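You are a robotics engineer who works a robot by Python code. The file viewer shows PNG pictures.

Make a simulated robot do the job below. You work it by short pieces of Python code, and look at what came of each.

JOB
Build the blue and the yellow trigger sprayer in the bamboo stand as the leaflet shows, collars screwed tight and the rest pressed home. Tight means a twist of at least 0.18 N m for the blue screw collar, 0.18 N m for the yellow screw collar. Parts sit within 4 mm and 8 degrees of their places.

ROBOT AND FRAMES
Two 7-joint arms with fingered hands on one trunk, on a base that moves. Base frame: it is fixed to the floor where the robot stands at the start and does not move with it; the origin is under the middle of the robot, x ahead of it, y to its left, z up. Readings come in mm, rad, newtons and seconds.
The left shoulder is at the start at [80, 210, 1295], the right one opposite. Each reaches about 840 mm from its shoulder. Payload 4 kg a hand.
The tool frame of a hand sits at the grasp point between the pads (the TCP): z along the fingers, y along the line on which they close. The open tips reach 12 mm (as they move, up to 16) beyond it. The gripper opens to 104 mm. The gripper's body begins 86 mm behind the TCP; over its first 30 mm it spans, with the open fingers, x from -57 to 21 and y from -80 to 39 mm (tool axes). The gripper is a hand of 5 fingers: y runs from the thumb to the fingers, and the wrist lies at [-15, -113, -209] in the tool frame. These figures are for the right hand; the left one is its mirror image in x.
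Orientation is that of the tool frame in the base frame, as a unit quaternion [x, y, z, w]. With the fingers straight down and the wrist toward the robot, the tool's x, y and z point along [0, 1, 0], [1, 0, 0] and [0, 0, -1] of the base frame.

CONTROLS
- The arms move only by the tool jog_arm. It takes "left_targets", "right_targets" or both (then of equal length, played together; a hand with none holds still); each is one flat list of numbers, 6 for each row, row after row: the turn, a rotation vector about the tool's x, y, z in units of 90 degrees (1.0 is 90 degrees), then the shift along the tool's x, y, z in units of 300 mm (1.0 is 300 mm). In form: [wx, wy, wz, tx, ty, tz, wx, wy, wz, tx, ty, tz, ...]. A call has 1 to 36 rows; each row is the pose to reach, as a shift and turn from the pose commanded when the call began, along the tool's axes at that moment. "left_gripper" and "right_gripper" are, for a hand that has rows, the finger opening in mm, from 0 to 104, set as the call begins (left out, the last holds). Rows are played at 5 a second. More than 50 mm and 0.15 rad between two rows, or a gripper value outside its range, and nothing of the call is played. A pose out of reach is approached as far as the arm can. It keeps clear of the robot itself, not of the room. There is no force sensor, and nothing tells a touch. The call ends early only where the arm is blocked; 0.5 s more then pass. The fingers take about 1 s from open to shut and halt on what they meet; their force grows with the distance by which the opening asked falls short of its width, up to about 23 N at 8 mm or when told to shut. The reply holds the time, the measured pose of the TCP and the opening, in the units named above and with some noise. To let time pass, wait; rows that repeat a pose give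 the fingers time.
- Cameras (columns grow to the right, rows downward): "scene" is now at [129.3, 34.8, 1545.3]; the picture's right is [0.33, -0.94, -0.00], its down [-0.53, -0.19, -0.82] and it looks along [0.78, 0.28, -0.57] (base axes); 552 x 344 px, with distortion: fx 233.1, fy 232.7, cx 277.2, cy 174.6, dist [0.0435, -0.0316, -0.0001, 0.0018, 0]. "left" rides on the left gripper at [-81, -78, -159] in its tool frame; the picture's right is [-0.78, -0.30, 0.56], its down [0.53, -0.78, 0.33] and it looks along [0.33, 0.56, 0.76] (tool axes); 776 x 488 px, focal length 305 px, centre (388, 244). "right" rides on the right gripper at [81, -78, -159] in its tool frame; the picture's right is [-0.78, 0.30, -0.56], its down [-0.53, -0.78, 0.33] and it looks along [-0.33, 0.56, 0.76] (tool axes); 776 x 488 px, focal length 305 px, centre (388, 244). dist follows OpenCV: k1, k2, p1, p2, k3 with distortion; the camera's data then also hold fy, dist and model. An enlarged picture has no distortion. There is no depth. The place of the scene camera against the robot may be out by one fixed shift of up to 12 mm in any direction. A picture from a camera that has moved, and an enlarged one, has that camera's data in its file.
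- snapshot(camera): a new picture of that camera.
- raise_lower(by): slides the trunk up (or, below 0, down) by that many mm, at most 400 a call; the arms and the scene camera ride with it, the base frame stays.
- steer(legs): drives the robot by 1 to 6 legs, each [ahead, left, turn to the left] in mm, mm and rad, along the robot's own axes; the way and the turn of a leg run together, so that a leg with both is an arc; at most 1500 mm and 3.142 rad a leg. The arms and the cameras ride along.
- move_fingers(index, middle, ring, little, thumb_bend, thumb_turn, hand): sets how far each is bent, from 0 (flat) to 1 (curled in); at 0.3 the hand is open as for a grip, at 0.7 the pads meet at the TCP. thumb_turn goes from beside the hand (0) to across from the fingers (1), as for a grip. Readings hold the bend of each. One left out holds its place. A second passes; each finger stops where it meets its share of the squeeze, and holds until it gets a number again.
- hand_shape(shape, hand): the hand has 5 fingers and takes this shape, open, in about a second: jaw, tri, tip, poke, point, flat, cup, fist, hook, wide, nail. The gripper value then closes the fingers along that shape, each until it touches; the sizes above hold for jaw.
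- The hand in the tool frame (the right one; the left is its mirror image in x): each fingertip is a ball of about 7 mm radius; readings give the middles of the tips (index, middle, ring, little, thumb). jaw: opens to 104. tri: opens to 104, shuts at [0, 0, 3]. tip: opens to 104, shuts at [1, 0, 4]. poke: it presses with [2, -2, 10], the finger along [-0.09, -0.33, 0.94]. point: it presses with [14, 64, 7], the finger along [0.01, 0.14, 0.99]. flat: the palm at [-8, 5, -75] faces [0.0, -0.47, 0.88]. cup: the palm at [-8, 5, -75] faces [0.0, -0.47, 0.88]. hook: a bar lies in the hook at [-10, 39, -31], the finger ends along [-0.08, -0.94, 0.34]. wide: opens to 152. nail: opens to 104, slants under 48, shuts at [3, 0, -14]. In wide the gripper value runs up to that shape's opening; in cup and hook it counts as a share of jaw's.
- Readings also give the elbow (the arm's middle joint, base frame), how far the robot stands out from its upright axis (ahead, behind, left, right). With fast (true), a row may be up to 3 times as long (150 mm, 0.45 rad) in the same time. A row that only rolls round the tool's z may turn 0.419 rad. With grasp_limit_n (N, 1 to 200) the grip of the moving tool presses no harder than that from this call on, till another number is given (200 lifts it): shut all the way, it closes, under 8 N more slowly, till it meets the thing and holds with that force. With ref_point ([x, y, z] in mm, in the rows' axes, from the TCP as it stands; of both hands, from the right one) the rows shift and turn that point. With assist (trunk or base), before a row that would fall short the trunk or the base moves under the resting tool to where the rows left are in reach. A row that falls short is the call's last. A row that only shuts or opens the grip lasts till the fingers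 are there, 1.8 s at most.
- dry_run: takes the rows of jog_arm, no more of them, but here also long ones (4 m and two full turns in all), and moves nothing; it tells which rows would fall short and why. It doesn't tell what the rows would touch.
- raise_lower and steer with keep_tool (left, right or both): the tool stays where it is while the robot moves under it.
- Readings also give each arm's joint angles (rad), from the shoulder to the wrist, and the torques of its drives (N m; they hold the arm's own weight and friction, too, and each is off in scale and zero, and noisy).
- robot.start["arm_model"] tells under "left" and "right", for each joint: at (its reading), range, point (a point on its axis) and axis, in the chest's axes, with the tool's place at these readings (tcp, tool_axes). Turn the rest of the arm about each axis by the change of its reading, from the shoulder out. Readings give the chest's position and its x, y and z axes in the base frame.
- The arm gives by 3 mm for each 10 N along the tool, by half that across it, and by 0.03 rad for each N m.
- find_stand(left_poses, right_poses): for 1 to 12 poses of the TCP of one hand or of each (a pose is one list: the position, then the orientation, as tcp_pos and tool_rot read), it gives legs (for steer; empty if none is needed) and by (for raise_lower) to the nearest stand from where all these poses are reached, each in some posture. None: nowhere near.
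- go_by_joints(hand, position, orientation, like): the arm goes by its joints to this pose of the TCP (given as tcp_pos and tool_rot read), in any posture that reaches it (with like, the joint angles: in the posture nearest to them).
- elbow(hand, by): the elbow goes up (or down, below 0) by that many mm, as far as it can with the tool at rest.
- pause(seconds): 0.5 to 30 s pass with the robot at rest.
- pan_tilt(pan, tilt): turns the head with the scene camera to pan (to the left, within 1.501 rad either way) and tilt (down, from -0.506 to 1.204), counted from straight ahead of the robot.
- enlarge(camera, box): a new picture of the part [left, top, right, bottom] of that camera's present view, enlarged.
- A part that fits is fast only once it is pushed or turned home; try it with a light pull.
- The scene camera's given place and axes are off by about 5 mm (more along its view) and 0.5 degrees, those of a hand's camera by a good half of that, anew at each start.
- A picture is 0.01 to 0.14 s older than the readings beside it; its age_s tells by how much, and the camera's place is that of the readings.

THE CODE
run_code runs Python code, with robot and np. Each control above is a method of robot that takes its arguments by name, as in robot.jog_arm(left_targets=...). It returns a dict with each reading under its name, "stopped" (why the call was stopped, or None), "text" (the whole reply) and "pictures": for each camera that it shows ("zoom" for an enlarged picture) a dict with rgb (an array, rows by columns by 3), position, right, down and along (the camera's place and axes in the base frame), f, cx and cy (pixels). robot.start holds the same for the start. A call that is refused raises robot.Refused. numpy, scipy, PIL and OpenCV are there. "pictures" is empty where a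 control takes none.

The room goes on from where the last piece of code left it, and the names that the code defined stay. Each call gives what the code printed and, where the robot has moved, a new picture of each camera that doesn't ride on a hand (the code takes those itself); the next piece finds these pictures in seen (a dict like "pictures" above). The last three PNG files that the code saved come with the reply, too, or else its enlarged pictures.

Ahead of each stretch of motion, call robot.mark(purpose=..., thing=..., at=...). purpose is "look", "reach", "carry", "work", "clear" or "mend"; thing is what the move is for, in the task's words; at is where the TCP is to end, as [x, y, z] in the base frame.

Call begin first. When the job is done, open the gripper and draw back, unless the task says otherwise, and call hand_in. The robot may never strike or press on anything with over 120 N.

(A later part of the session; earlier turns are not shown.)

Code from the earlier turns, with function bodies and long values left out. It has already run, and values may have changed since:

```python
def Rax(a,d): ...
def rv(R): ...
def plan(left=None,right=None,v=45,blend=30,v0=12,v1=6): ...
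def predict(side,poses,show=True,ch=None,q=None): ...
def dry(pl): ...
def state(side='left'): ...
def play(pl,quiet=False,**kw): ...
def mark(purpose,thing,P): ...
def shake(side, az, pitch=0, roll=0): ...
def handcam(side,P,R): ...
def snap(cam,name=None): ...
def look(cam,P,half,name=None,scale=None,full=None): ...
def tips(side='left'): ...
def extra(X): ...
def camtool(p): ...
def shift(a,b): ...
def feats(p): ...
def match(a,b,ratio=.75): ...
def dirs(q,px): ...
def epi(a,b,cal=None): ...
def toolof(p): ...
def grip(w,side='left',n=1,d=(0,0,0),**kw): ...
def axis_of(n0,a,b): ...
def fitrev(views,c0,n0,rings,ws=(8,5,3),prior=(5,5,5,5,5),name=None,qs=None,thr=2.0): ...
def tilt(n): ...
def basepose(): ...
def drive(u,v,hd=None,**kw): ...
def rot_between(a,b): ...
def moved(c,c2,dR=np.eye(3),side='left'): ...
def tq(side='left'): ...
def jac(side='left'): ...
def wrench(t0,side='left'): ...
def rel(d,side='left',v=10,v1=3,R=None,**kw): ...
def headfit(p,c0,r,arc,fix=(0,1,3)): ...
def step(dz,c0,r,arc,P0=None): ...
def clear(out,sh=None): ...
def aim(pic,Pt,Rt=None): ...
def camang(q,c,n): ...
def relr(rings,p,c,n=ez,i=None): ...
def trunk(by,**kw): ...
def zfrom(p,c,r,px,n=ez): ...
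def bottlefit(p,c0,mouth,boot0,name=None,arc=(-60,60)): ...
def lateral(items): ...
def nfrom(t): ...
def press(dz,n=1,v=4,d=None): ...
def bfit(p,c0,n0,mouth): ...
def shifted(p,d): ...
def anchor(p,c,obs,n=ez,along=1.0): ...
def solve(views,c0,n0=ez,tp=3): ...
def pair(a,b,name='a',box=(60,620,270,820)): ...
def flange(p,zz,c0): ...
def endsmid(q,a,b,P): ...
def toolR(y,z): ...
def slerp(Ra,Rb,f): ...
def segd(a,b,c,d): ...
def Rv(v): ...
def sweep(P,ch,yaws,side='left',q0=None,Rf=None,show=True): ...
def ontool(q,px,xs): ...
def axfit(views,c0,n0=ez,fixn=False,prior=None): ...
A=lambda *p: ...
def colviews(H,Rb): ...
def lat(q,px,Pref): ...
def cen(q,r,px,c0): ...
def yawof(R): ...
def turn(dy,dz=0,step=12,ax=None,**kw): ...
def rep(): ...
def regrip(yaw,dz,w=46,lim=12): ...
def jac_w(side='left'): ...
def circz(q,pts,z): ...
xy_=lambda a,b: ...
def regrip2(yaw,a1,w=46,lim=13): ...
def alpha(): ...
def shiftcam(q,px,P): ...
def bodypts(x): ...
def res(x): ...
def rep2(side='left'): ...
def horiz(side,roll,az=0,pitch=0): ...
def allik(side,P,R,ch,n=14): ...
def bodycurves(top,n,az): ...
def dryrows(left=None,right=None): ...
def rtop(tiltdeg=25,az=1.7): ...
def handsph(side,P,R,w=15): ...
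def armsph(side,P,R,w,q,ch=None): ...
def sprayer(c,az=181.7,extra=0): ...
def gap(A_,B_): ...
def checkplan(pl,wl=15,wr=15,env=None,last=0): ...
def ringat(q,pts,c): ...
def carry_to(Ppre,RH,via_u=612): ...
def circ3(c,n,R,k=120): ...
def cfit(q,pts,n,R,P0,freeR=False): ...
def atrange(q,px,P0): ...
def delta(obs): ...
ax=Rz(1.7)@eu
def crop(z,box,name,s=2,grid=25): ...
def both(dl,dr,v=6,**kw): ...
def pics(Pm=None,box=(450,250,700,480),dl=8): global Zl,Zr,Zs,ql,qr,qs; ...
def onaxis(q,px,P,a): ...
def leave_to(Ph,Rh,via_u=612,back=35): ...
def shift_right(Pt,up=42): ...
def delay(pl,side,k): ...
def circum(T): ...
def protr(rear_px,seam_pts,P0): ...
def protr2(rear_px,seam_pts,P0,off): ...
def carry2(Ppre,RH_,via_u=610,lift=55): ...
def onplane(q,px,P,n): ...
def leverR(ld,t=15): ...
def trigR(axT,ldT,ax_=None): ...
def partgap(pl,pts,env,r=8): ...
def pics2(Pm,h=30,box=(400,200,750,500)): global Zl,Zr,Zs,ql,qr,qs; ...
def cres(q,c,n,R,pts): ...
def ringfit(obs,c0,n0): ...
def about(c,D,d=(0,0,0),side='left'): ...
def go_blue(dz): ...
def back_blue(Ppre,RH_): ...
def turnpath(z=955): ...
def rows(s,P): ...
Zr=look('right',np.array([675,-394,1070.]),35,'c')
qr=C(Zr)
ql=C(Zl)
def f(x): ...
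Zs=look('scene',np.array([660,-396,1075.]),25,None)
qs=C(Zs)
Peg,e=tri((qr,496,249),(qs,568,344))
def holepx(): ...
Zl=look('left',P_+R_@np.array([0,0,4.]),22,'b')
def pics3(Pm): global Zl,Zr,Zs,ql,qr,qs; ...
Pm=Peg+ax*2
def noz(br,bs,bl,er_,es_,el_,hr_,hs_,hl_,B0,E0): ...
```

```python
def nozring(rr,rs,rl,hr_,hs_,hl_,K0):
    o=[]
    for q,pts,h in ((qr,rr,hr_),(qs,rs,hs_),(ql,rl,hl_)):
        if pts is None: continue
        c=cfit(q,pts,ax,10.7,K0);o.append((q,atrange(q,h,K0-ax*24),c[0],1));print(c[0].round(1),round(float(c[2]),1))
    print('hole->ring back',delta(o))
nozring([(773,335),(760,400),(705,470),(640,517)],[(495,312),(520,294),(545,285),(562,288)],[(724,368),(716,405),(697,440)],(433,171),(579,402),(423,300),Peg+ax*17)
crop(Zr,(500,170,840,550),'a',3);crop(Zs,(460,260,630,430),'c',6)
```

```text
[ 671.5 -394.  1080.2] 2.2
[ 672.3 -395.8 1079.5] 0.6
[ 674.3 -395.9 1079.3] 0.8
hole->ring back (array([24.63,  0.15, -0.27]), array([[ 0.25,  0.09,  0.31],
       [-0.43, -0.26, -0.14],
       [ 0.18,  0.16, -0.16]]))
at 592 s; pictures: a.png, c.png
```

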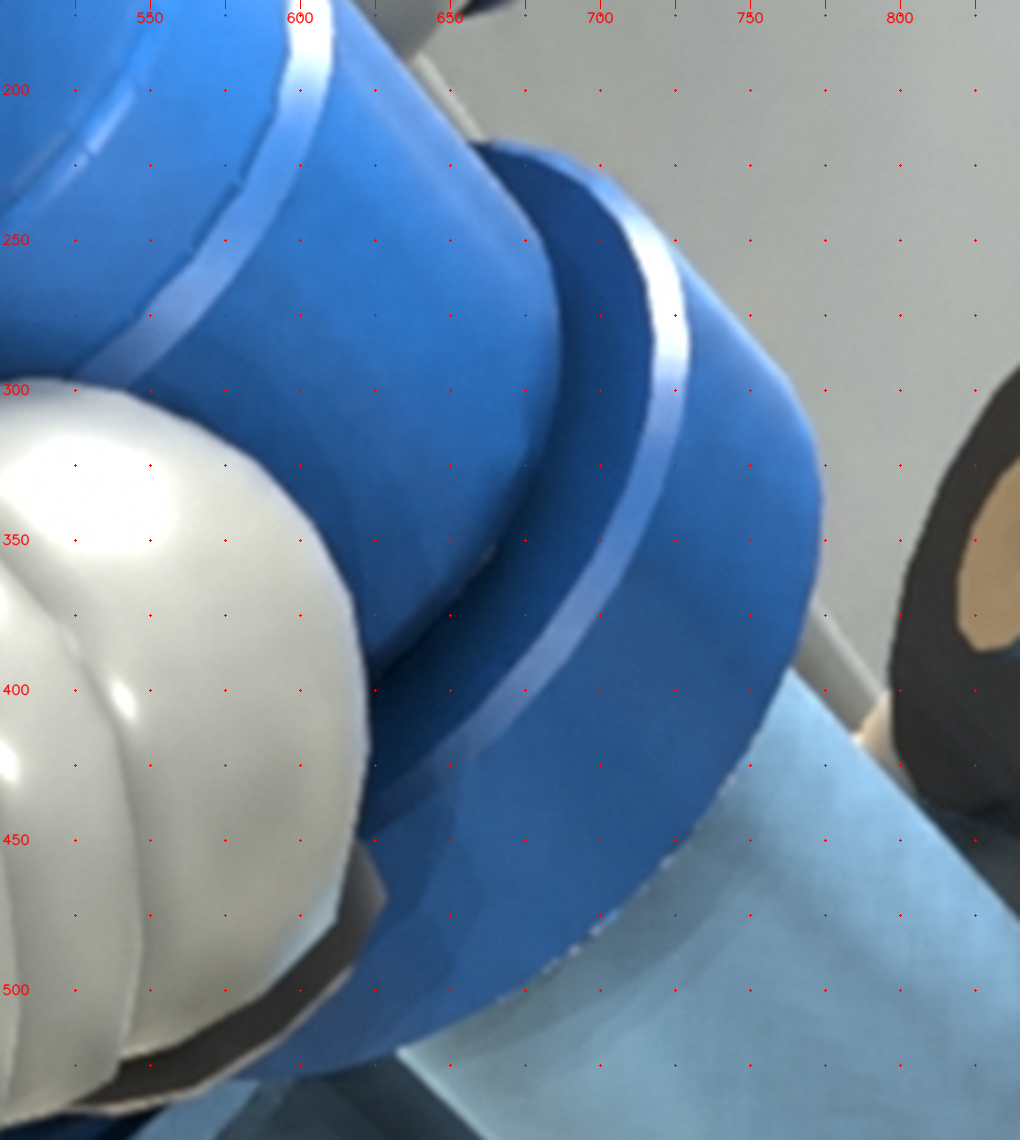

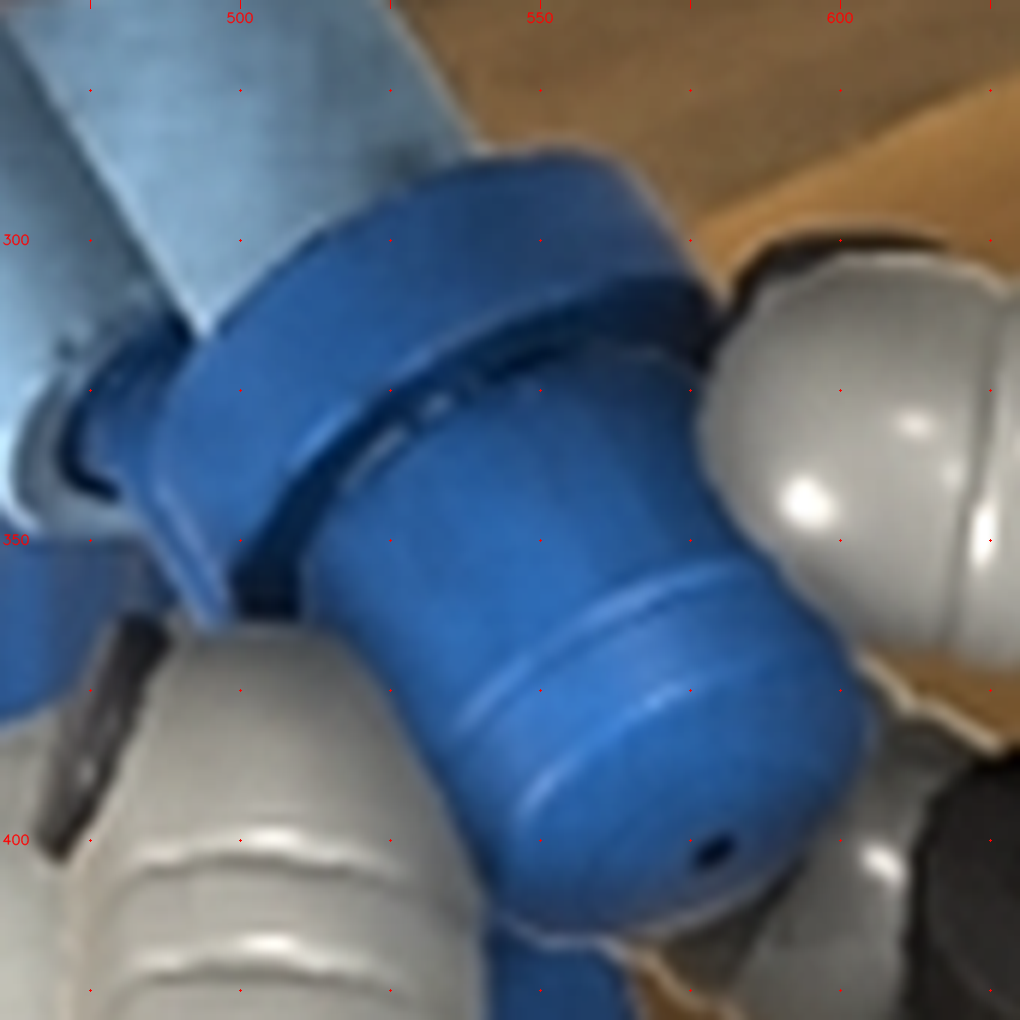

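```python
r=both(ax*2.2+[0,0.3,0],-ax*1.8,v=4)
rep2('left');rep2('right');pics3(Pm+ax*3);print(tips('right').round(1));print(tips('left').round(1))
```

```text
tcp [ 655.  -394.9 1078. ] m-c [-6.8 -3.8 -3.1] F [15.8  0.8  0.6] open 9.4
tcp [ 708.9 -395.  1081.4] m-c [3.4 0.6 3.4] F [-9.4 -0.7 -3.5] open 9.5
[[ 702.5 -387.9 1073.4]
 [ 718.5 -381.  1081.5]
 [ 703.  -398.2 1151.4]
 [ 711.2 -400.2 1161.8]
 [ 711.1 -410.2 1079.4]]
[[ 658.  -399.9 1069.4]
 [ 657.6 -407.3 1087.1]
 [ 589.  -385.8 1098.5]
 [ 583.6 -385.7 1110.2]
 [ 657.  -382.5 1077.1]]
at 592 s; pictures: scene, b.png, c.png, a.png
```

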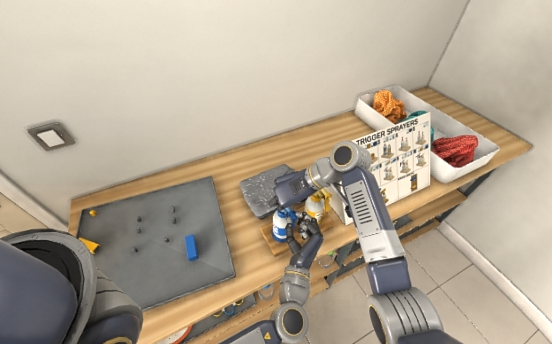

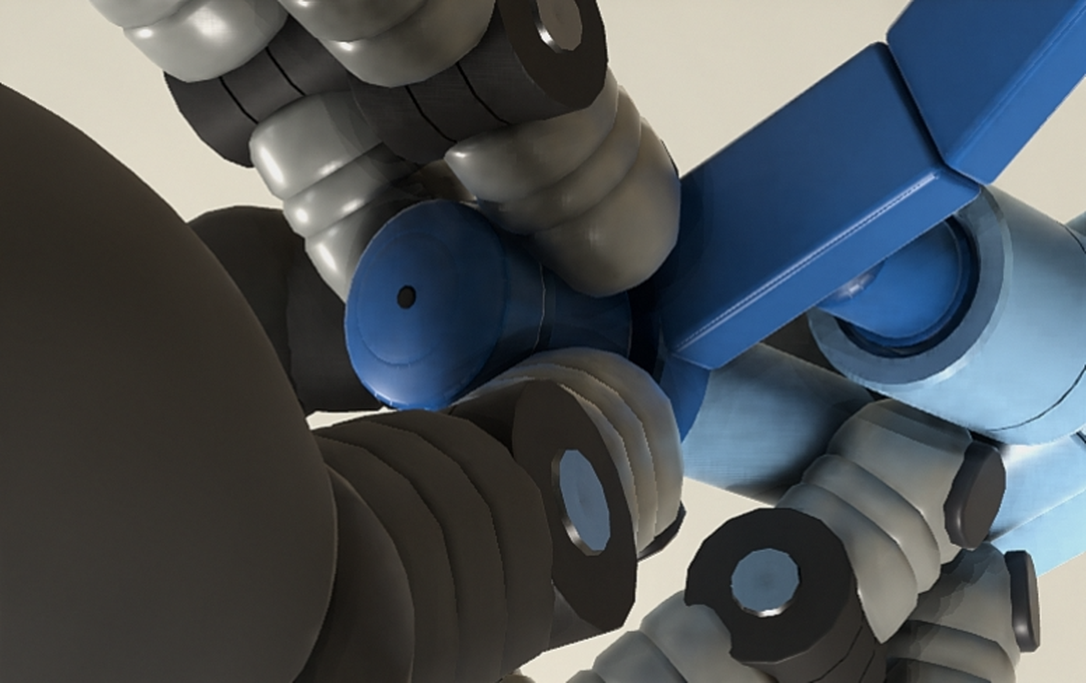

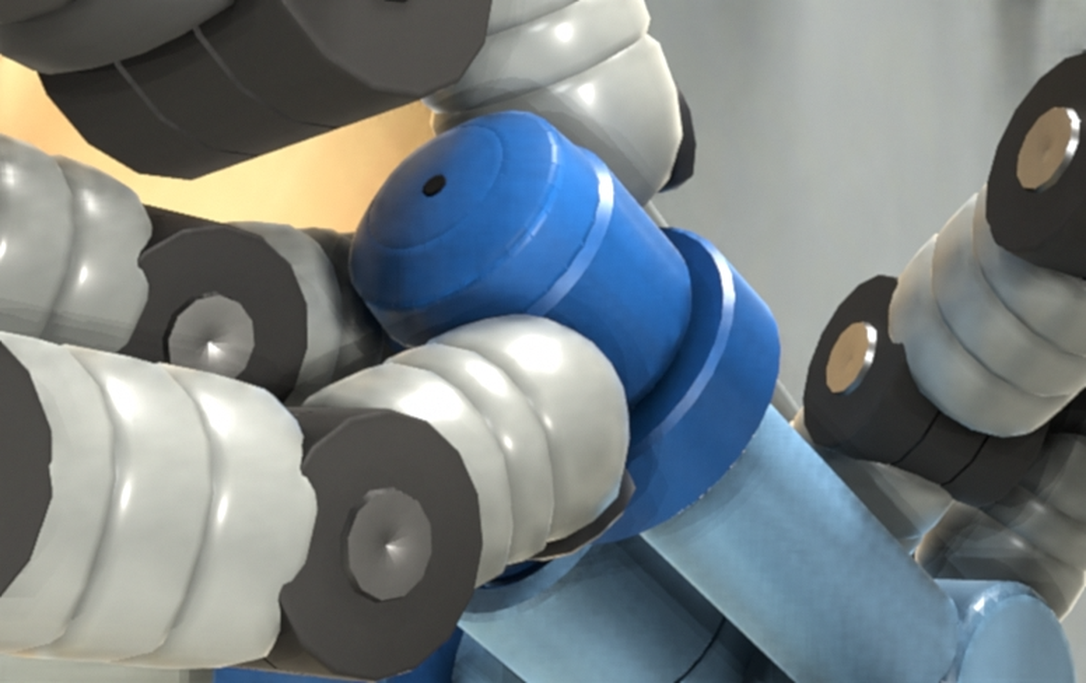

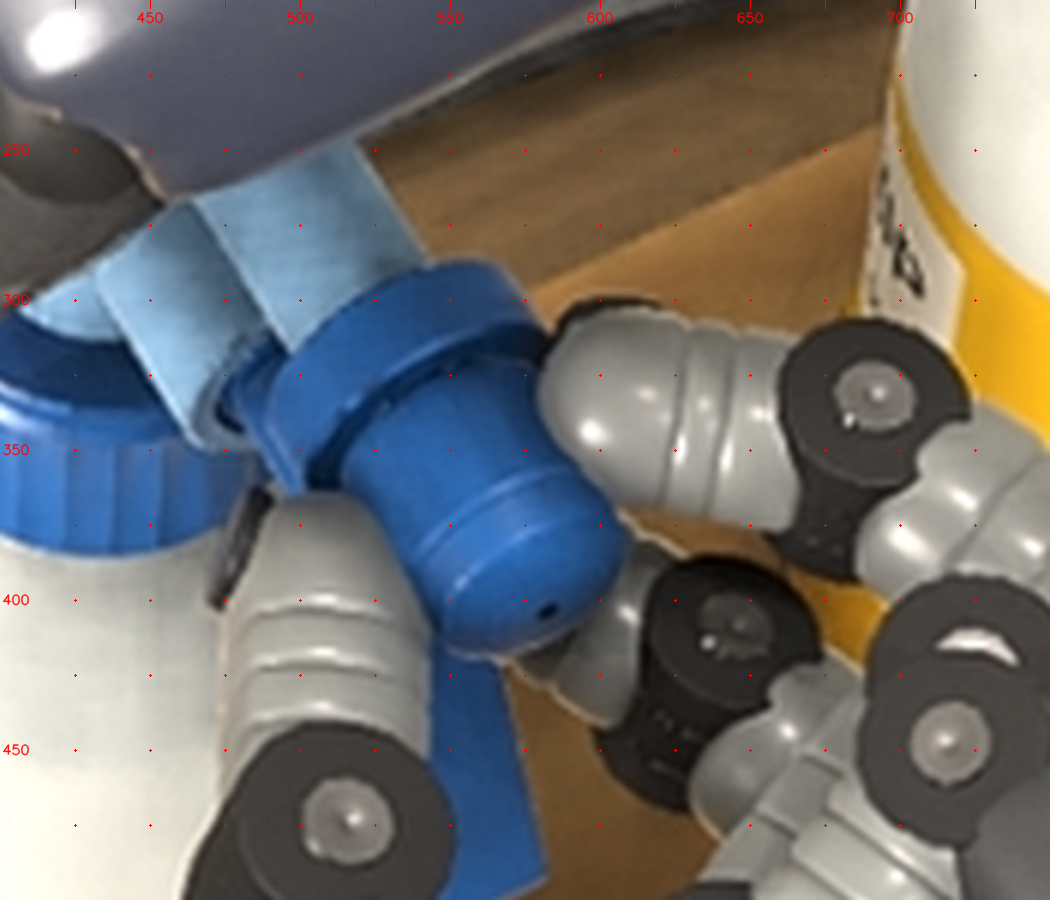

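```python
nozring([(779,343),(766,412),(712,486),(646,531)],[(498,315),(523,296),(548,287),(566,290)],[(709,370),(701,407),(682,443)],(434,185),(582,403),(406,296),Peg+ax*17)
crop(Zr,(500,180,840,560),'a',3);crop(Zs,(460,260,630,430),'c',6)
a=Zl['rgb'].astype(float);a=(255*(a/255)**0.5).astype(np.uint8);crop(a,(480,160,800,460),'b',3)
```

```text
[ 672.  -394.6 1080.3] 0.7
[ 671.5 -396.5 1079.4] 0.4
[ 673.7 -396.2 1080.1] 0.6
hole->ring back (array([24.59,  0.24,  0.01]), array([[ 0.05,  0.17,  0.17],
       [-0.11, -0.13, -0.01],
       [ 0.06, -0.04, -0.15]]))
at 592 s; pictures: a.png, c.png, b.png
```

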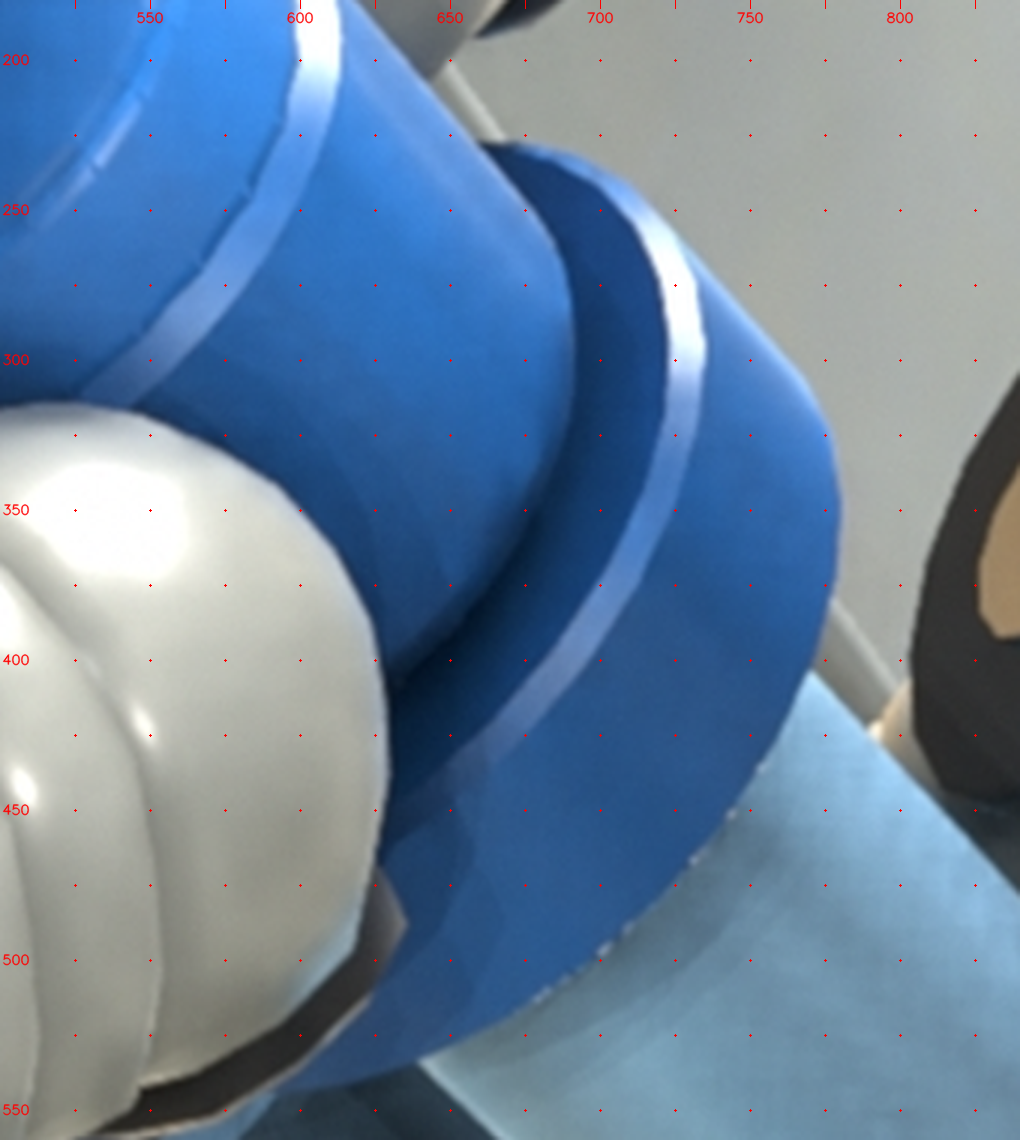

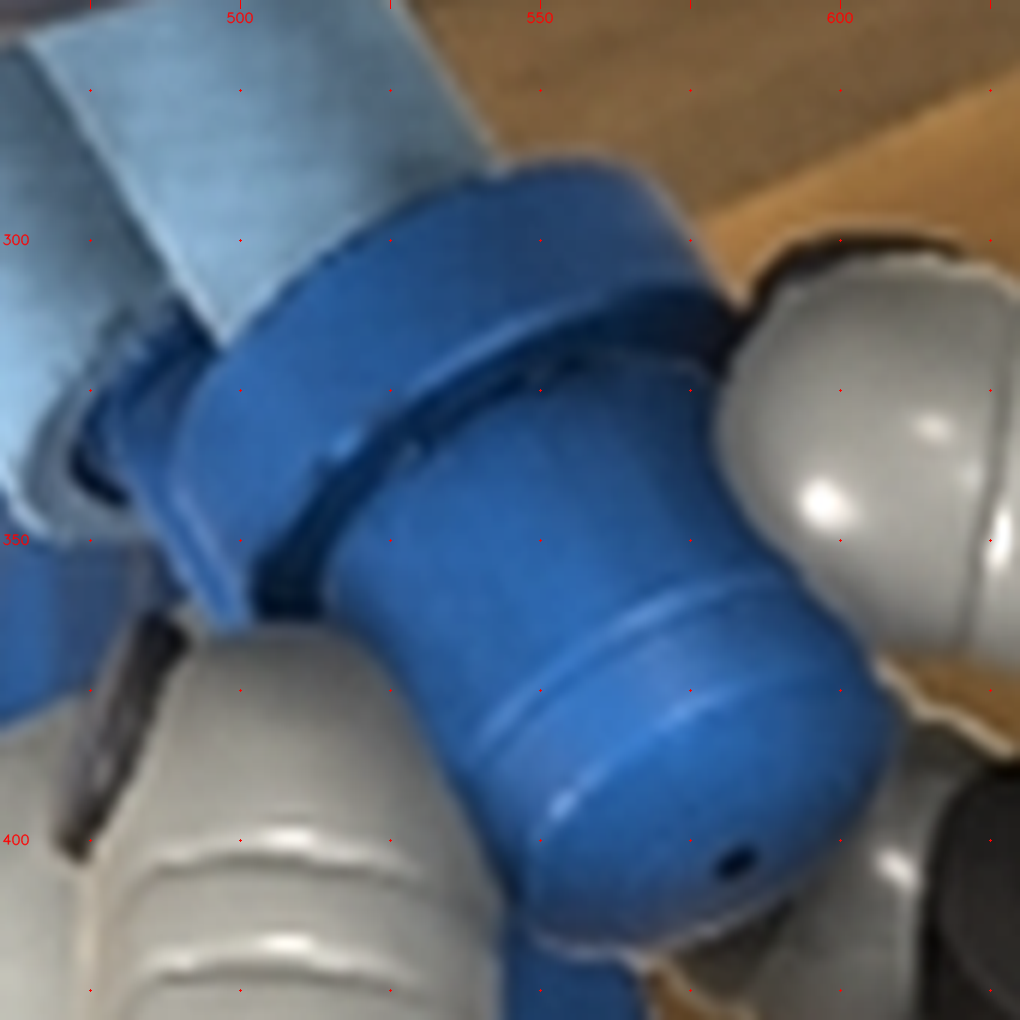

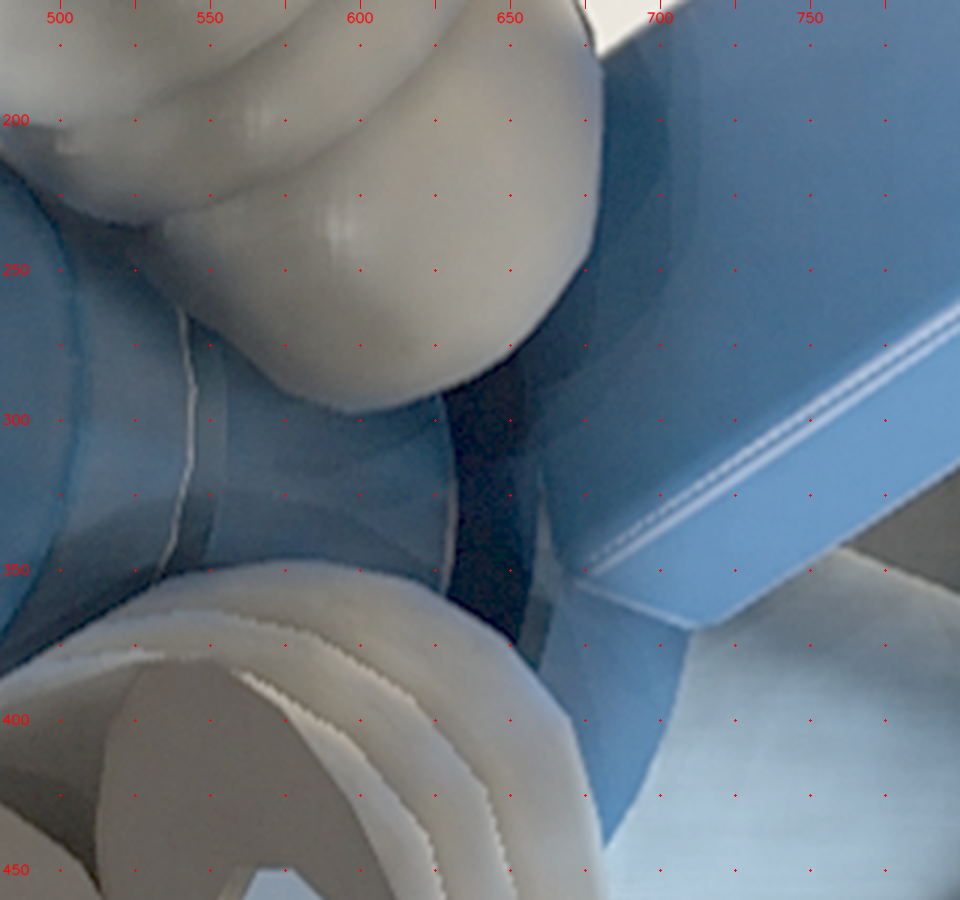

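```python
r=both(-ax*11.5+[0,-0.5,0],ax*8+[0,0,0.8],v=8)
rep2('left');rep2('right');pics3(Pm+ax*3);print(tips('right').round(1));print(tips('left').round(1))
```

```text
tcp [ 653.7 -394.4 1076.9] m-c [ 3.4 -2.5 -4.2] F [-1.1 -0.   2.6] open 8.8
tcp [ 710.9 -396.4 1080.2] m-c [-2.6 -1.1  1.4] F [ 1.9  0.3 -4.2] open 10.1
[[ 704.3 -388.7 1072.4]
 [ 721.4 -383.4 1081.1]
 [ 705.8 -399.5 1150.3]
 [ 714.1 -401.5 1160.6]
 [ 711.2 -411.7 1077.9]]
[[ 656.6 -398.7 1068.5]
 [ 656.5 -406.7 1086.1]
 [ 587.6 -386.3 1097.3]
 [ 582.2 -386.3 1109. ]
 [ 657.2 -380.5 1075.8]]
at 593 s; pictures: scene, b.png, c.png, a.png
```

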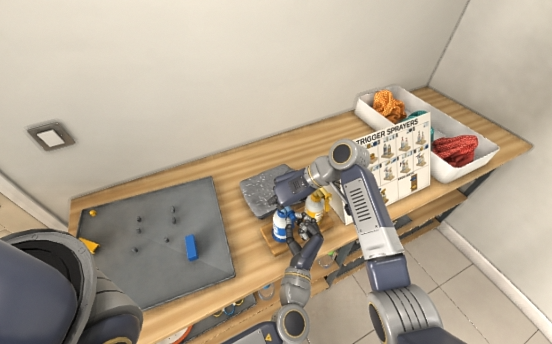

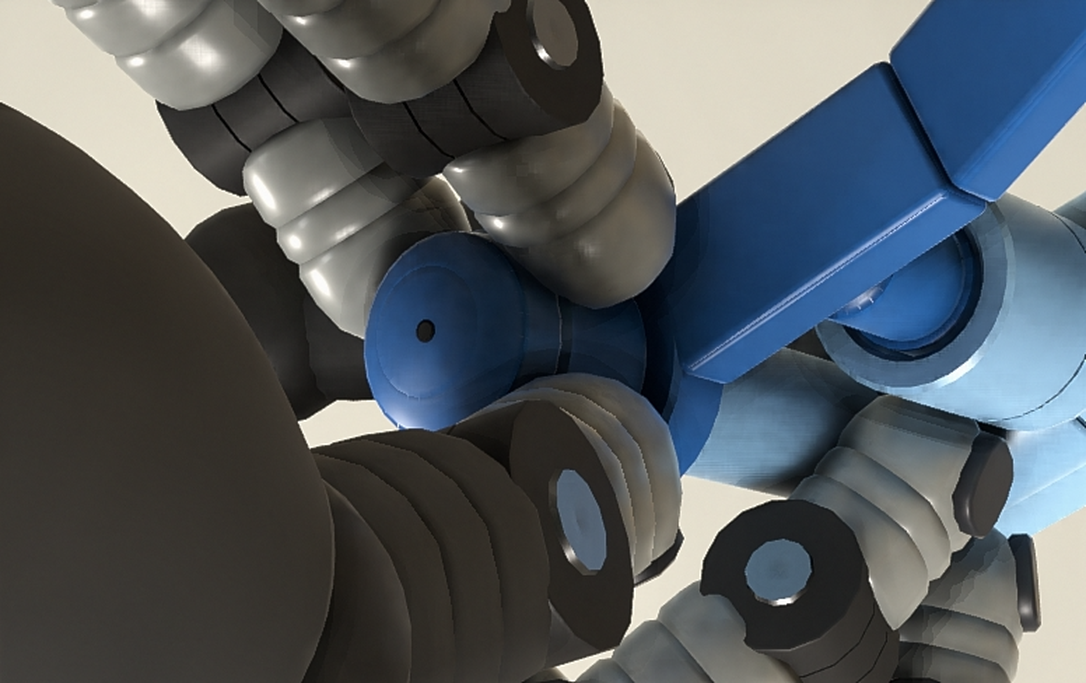

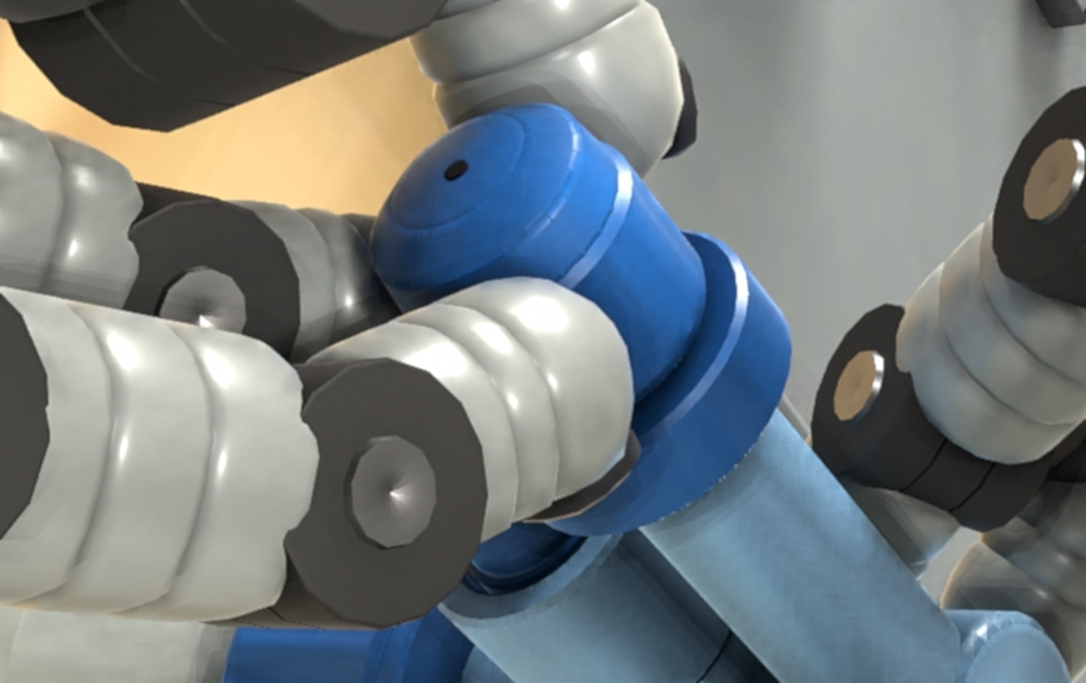

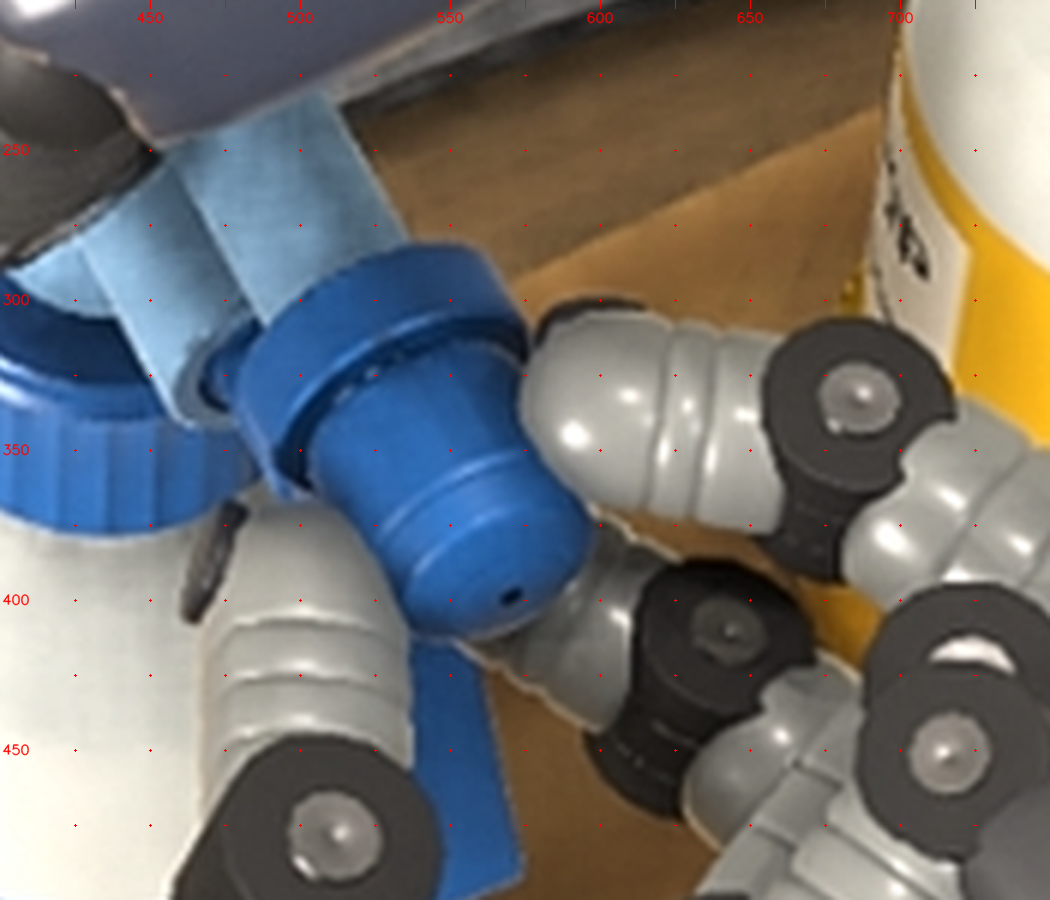

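```python
r=both(-ax*4.5+[0,-0.3,0.6],ax*3.5+[0,0.5,0],v=6)
rep2('left');rep2('right');pics3(Pm+ax*3);print(tips('right').round(1));print(tips('left').round(1))
```

```text
tcp [ 651.4 -393.7 1079.5] m-c [ 5.6 -1.3 -2.2] F [-7.5 -0.2  3.5] open 8.0
tcp [ 712.8 -395.  1082.1] m-c [-4.2 -0.3  3.3] F [ 6.2  0.7 -4.7] open 11.3
[[ 707.1 -386.8 1075.2]
 [ 721.8 -382.  1083.9]
 [ 708.  -398.1 1152.2]
 [ 716.3 -400.1 1162.5]
 [ 712.4 -409.2 1079.5]]
[[ 654.3 -397.9 1071.1]
 [ 654.3 -404.4 1089.5]
 [ 585.2 -386.  1099.9]
 [ 579.8 -386.  1111.6]
 [ 654.8 -379.8 1078.4]]
at 594 s; pictures: scene, b.png, c.png, a.png
```

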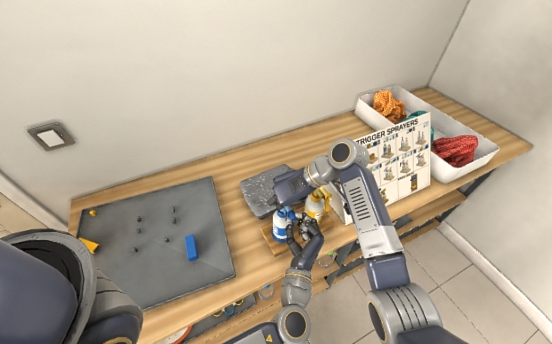

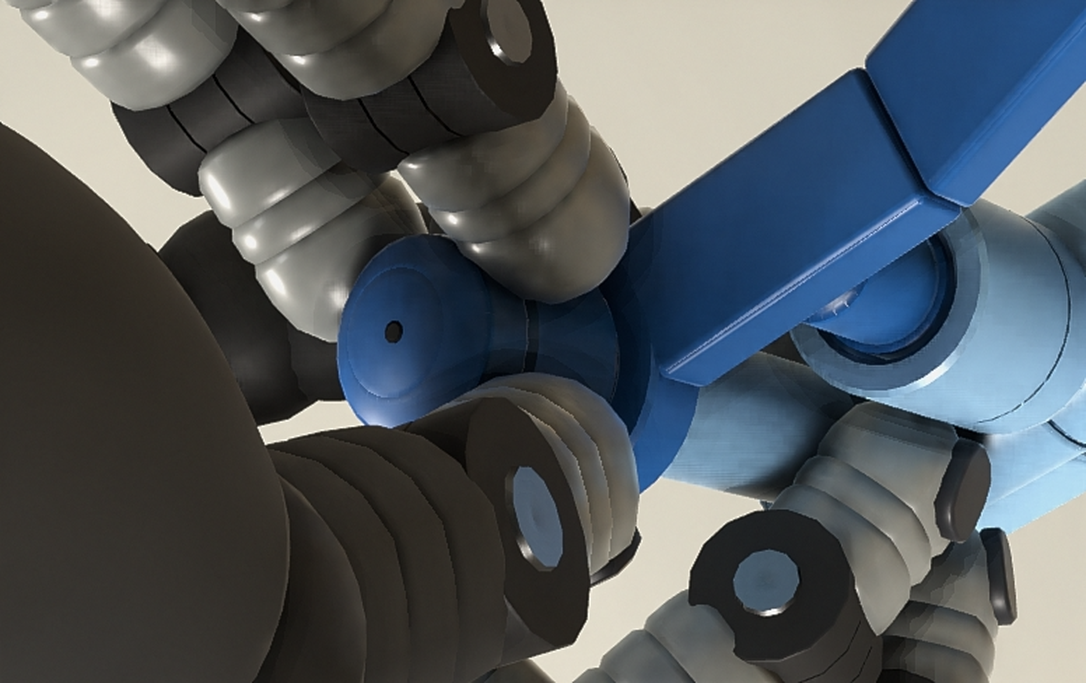

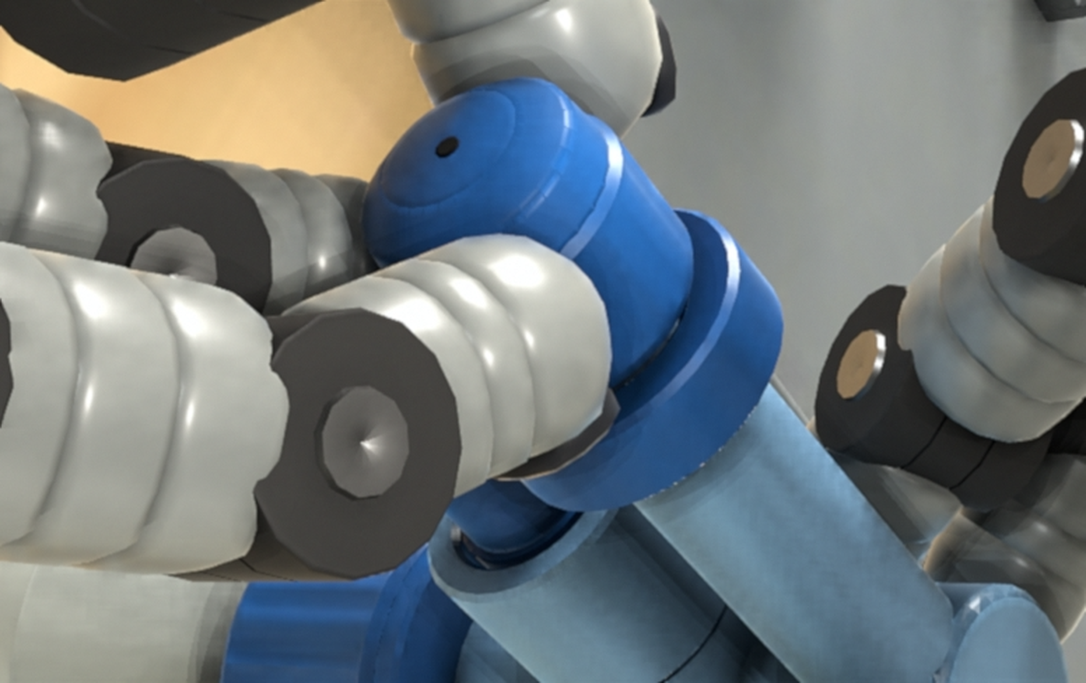

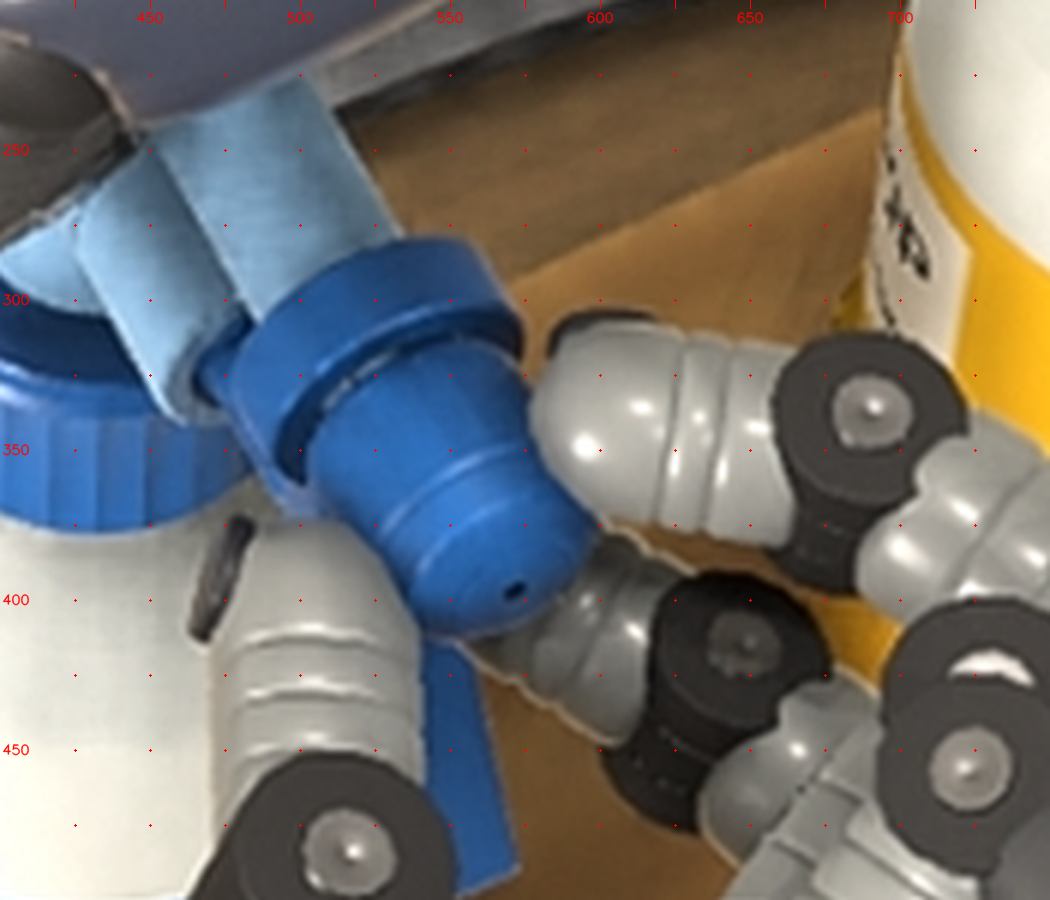

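```python
nozring([(782,322),(768,385),(712,458),(645,500)],[(489,305),(513,288),(538,280),(556,281)],[(697,388),(690,425),(668,460)],(447,147),(571,397),(393,331),Peg+ax*17)
crop(Zr,(500,150,840,530),'a',3);crop(Zs,(450,260,620,430),'c',6)
```

```text
[ 671.2 -392.8 1080.8] 1.0
[ 672.9 -394.6 1079.5] 1.3
[ 673.6 -395.2 1081.3] 1.7
hole->ring back (array([25.09, -0.23, -1.12]), array([[ 0.3 , -0.19,  0.15],
       [-0.31,  0.11, -0.2 ],
       [ 0.01,  0.08,  0.05]]))
at 594 s; pictures: a.png, c.png
```

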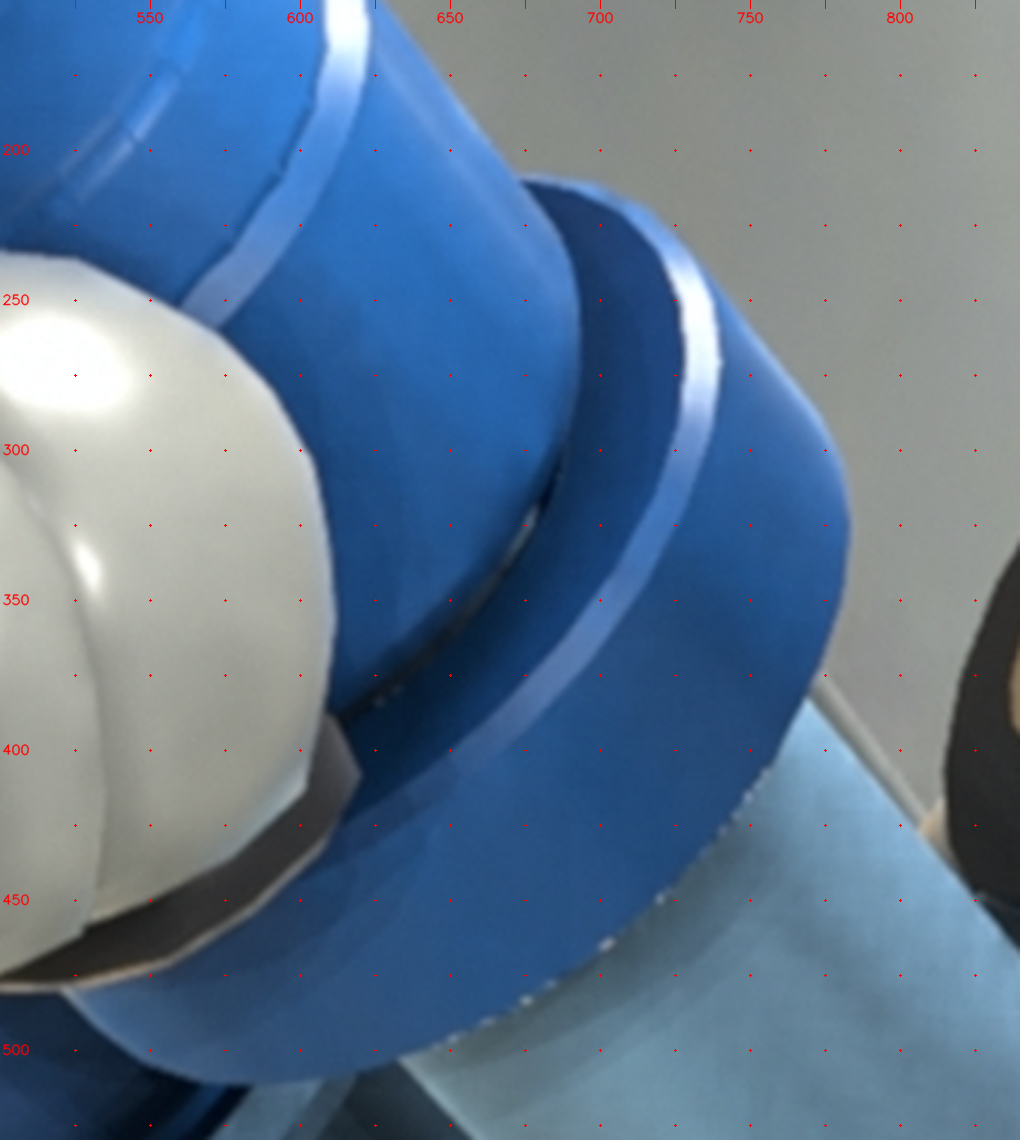

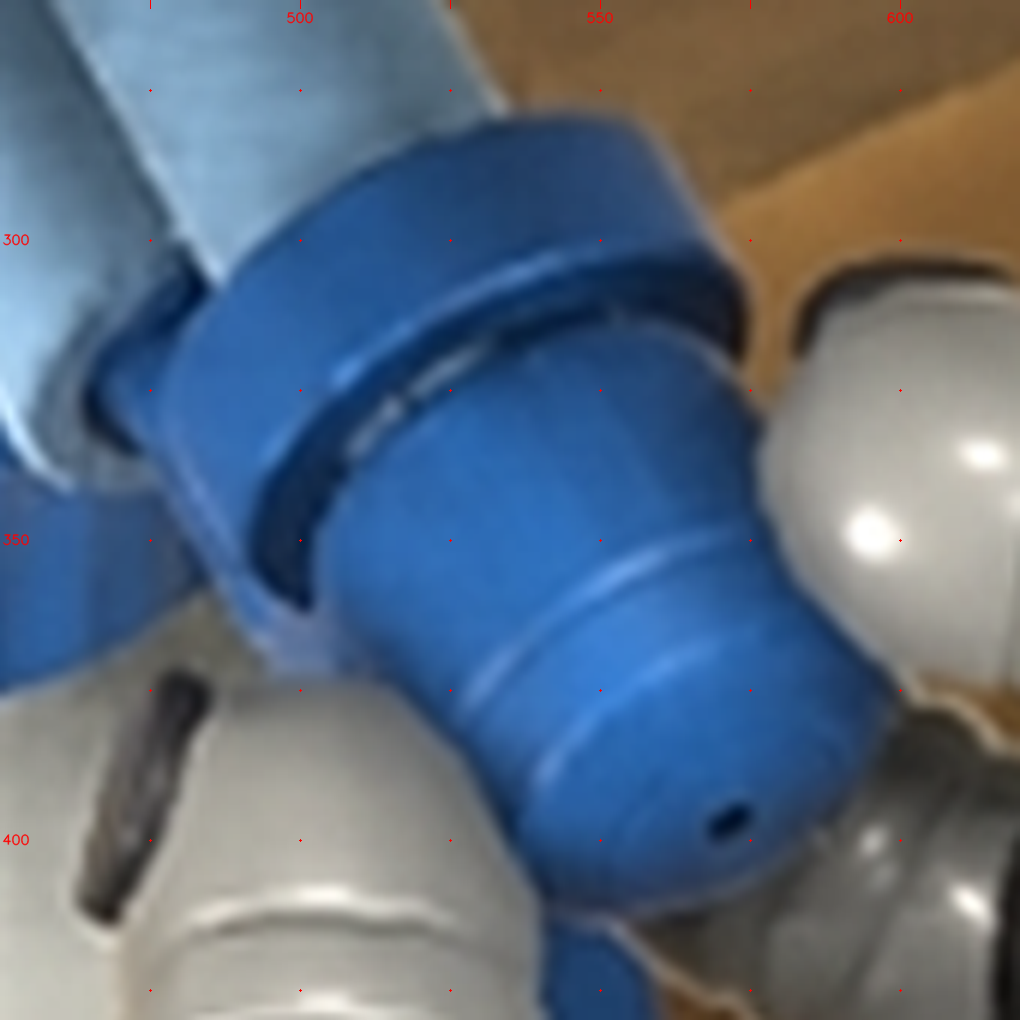

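```python
Zr_prev=Zr;Zs_prev=Zs
cN=np.array([655.,-393.8,1080.5])
P1,R1=about(cN,Rax(ax,9),-ax*0.8+[0,0,-1.0])
r=play(plan(left=[(P1,R1)],v=5,v0=4,v1=3),quiet=True)
rep2('left');rep2('right');pics3(Pm+ax*3);print(tips('left').round(1))
```

```text
tcp [ 649.9 -394.8 1078.3] m-c [ 4.9 -2.5 -2.4] F [-5.7 -1.3  2.3] open 7.9
tcp [ 712.4 -394.1 1080.7] m-c [-4.6  0.6  1.9] F [ 4.8 -0.1 -2.2] open 10.9
[[ 653.5 -397.6 1069.9]
 [ 653.9 -408.3 1085.7]
 [ 583.8 -390.3 1099.9]
 [ 578.5 -392.  1111.5]
 [ 653.  -381.  1081.4]]
at 597 s; pictures: scene, b.png, c.png, a.png
```

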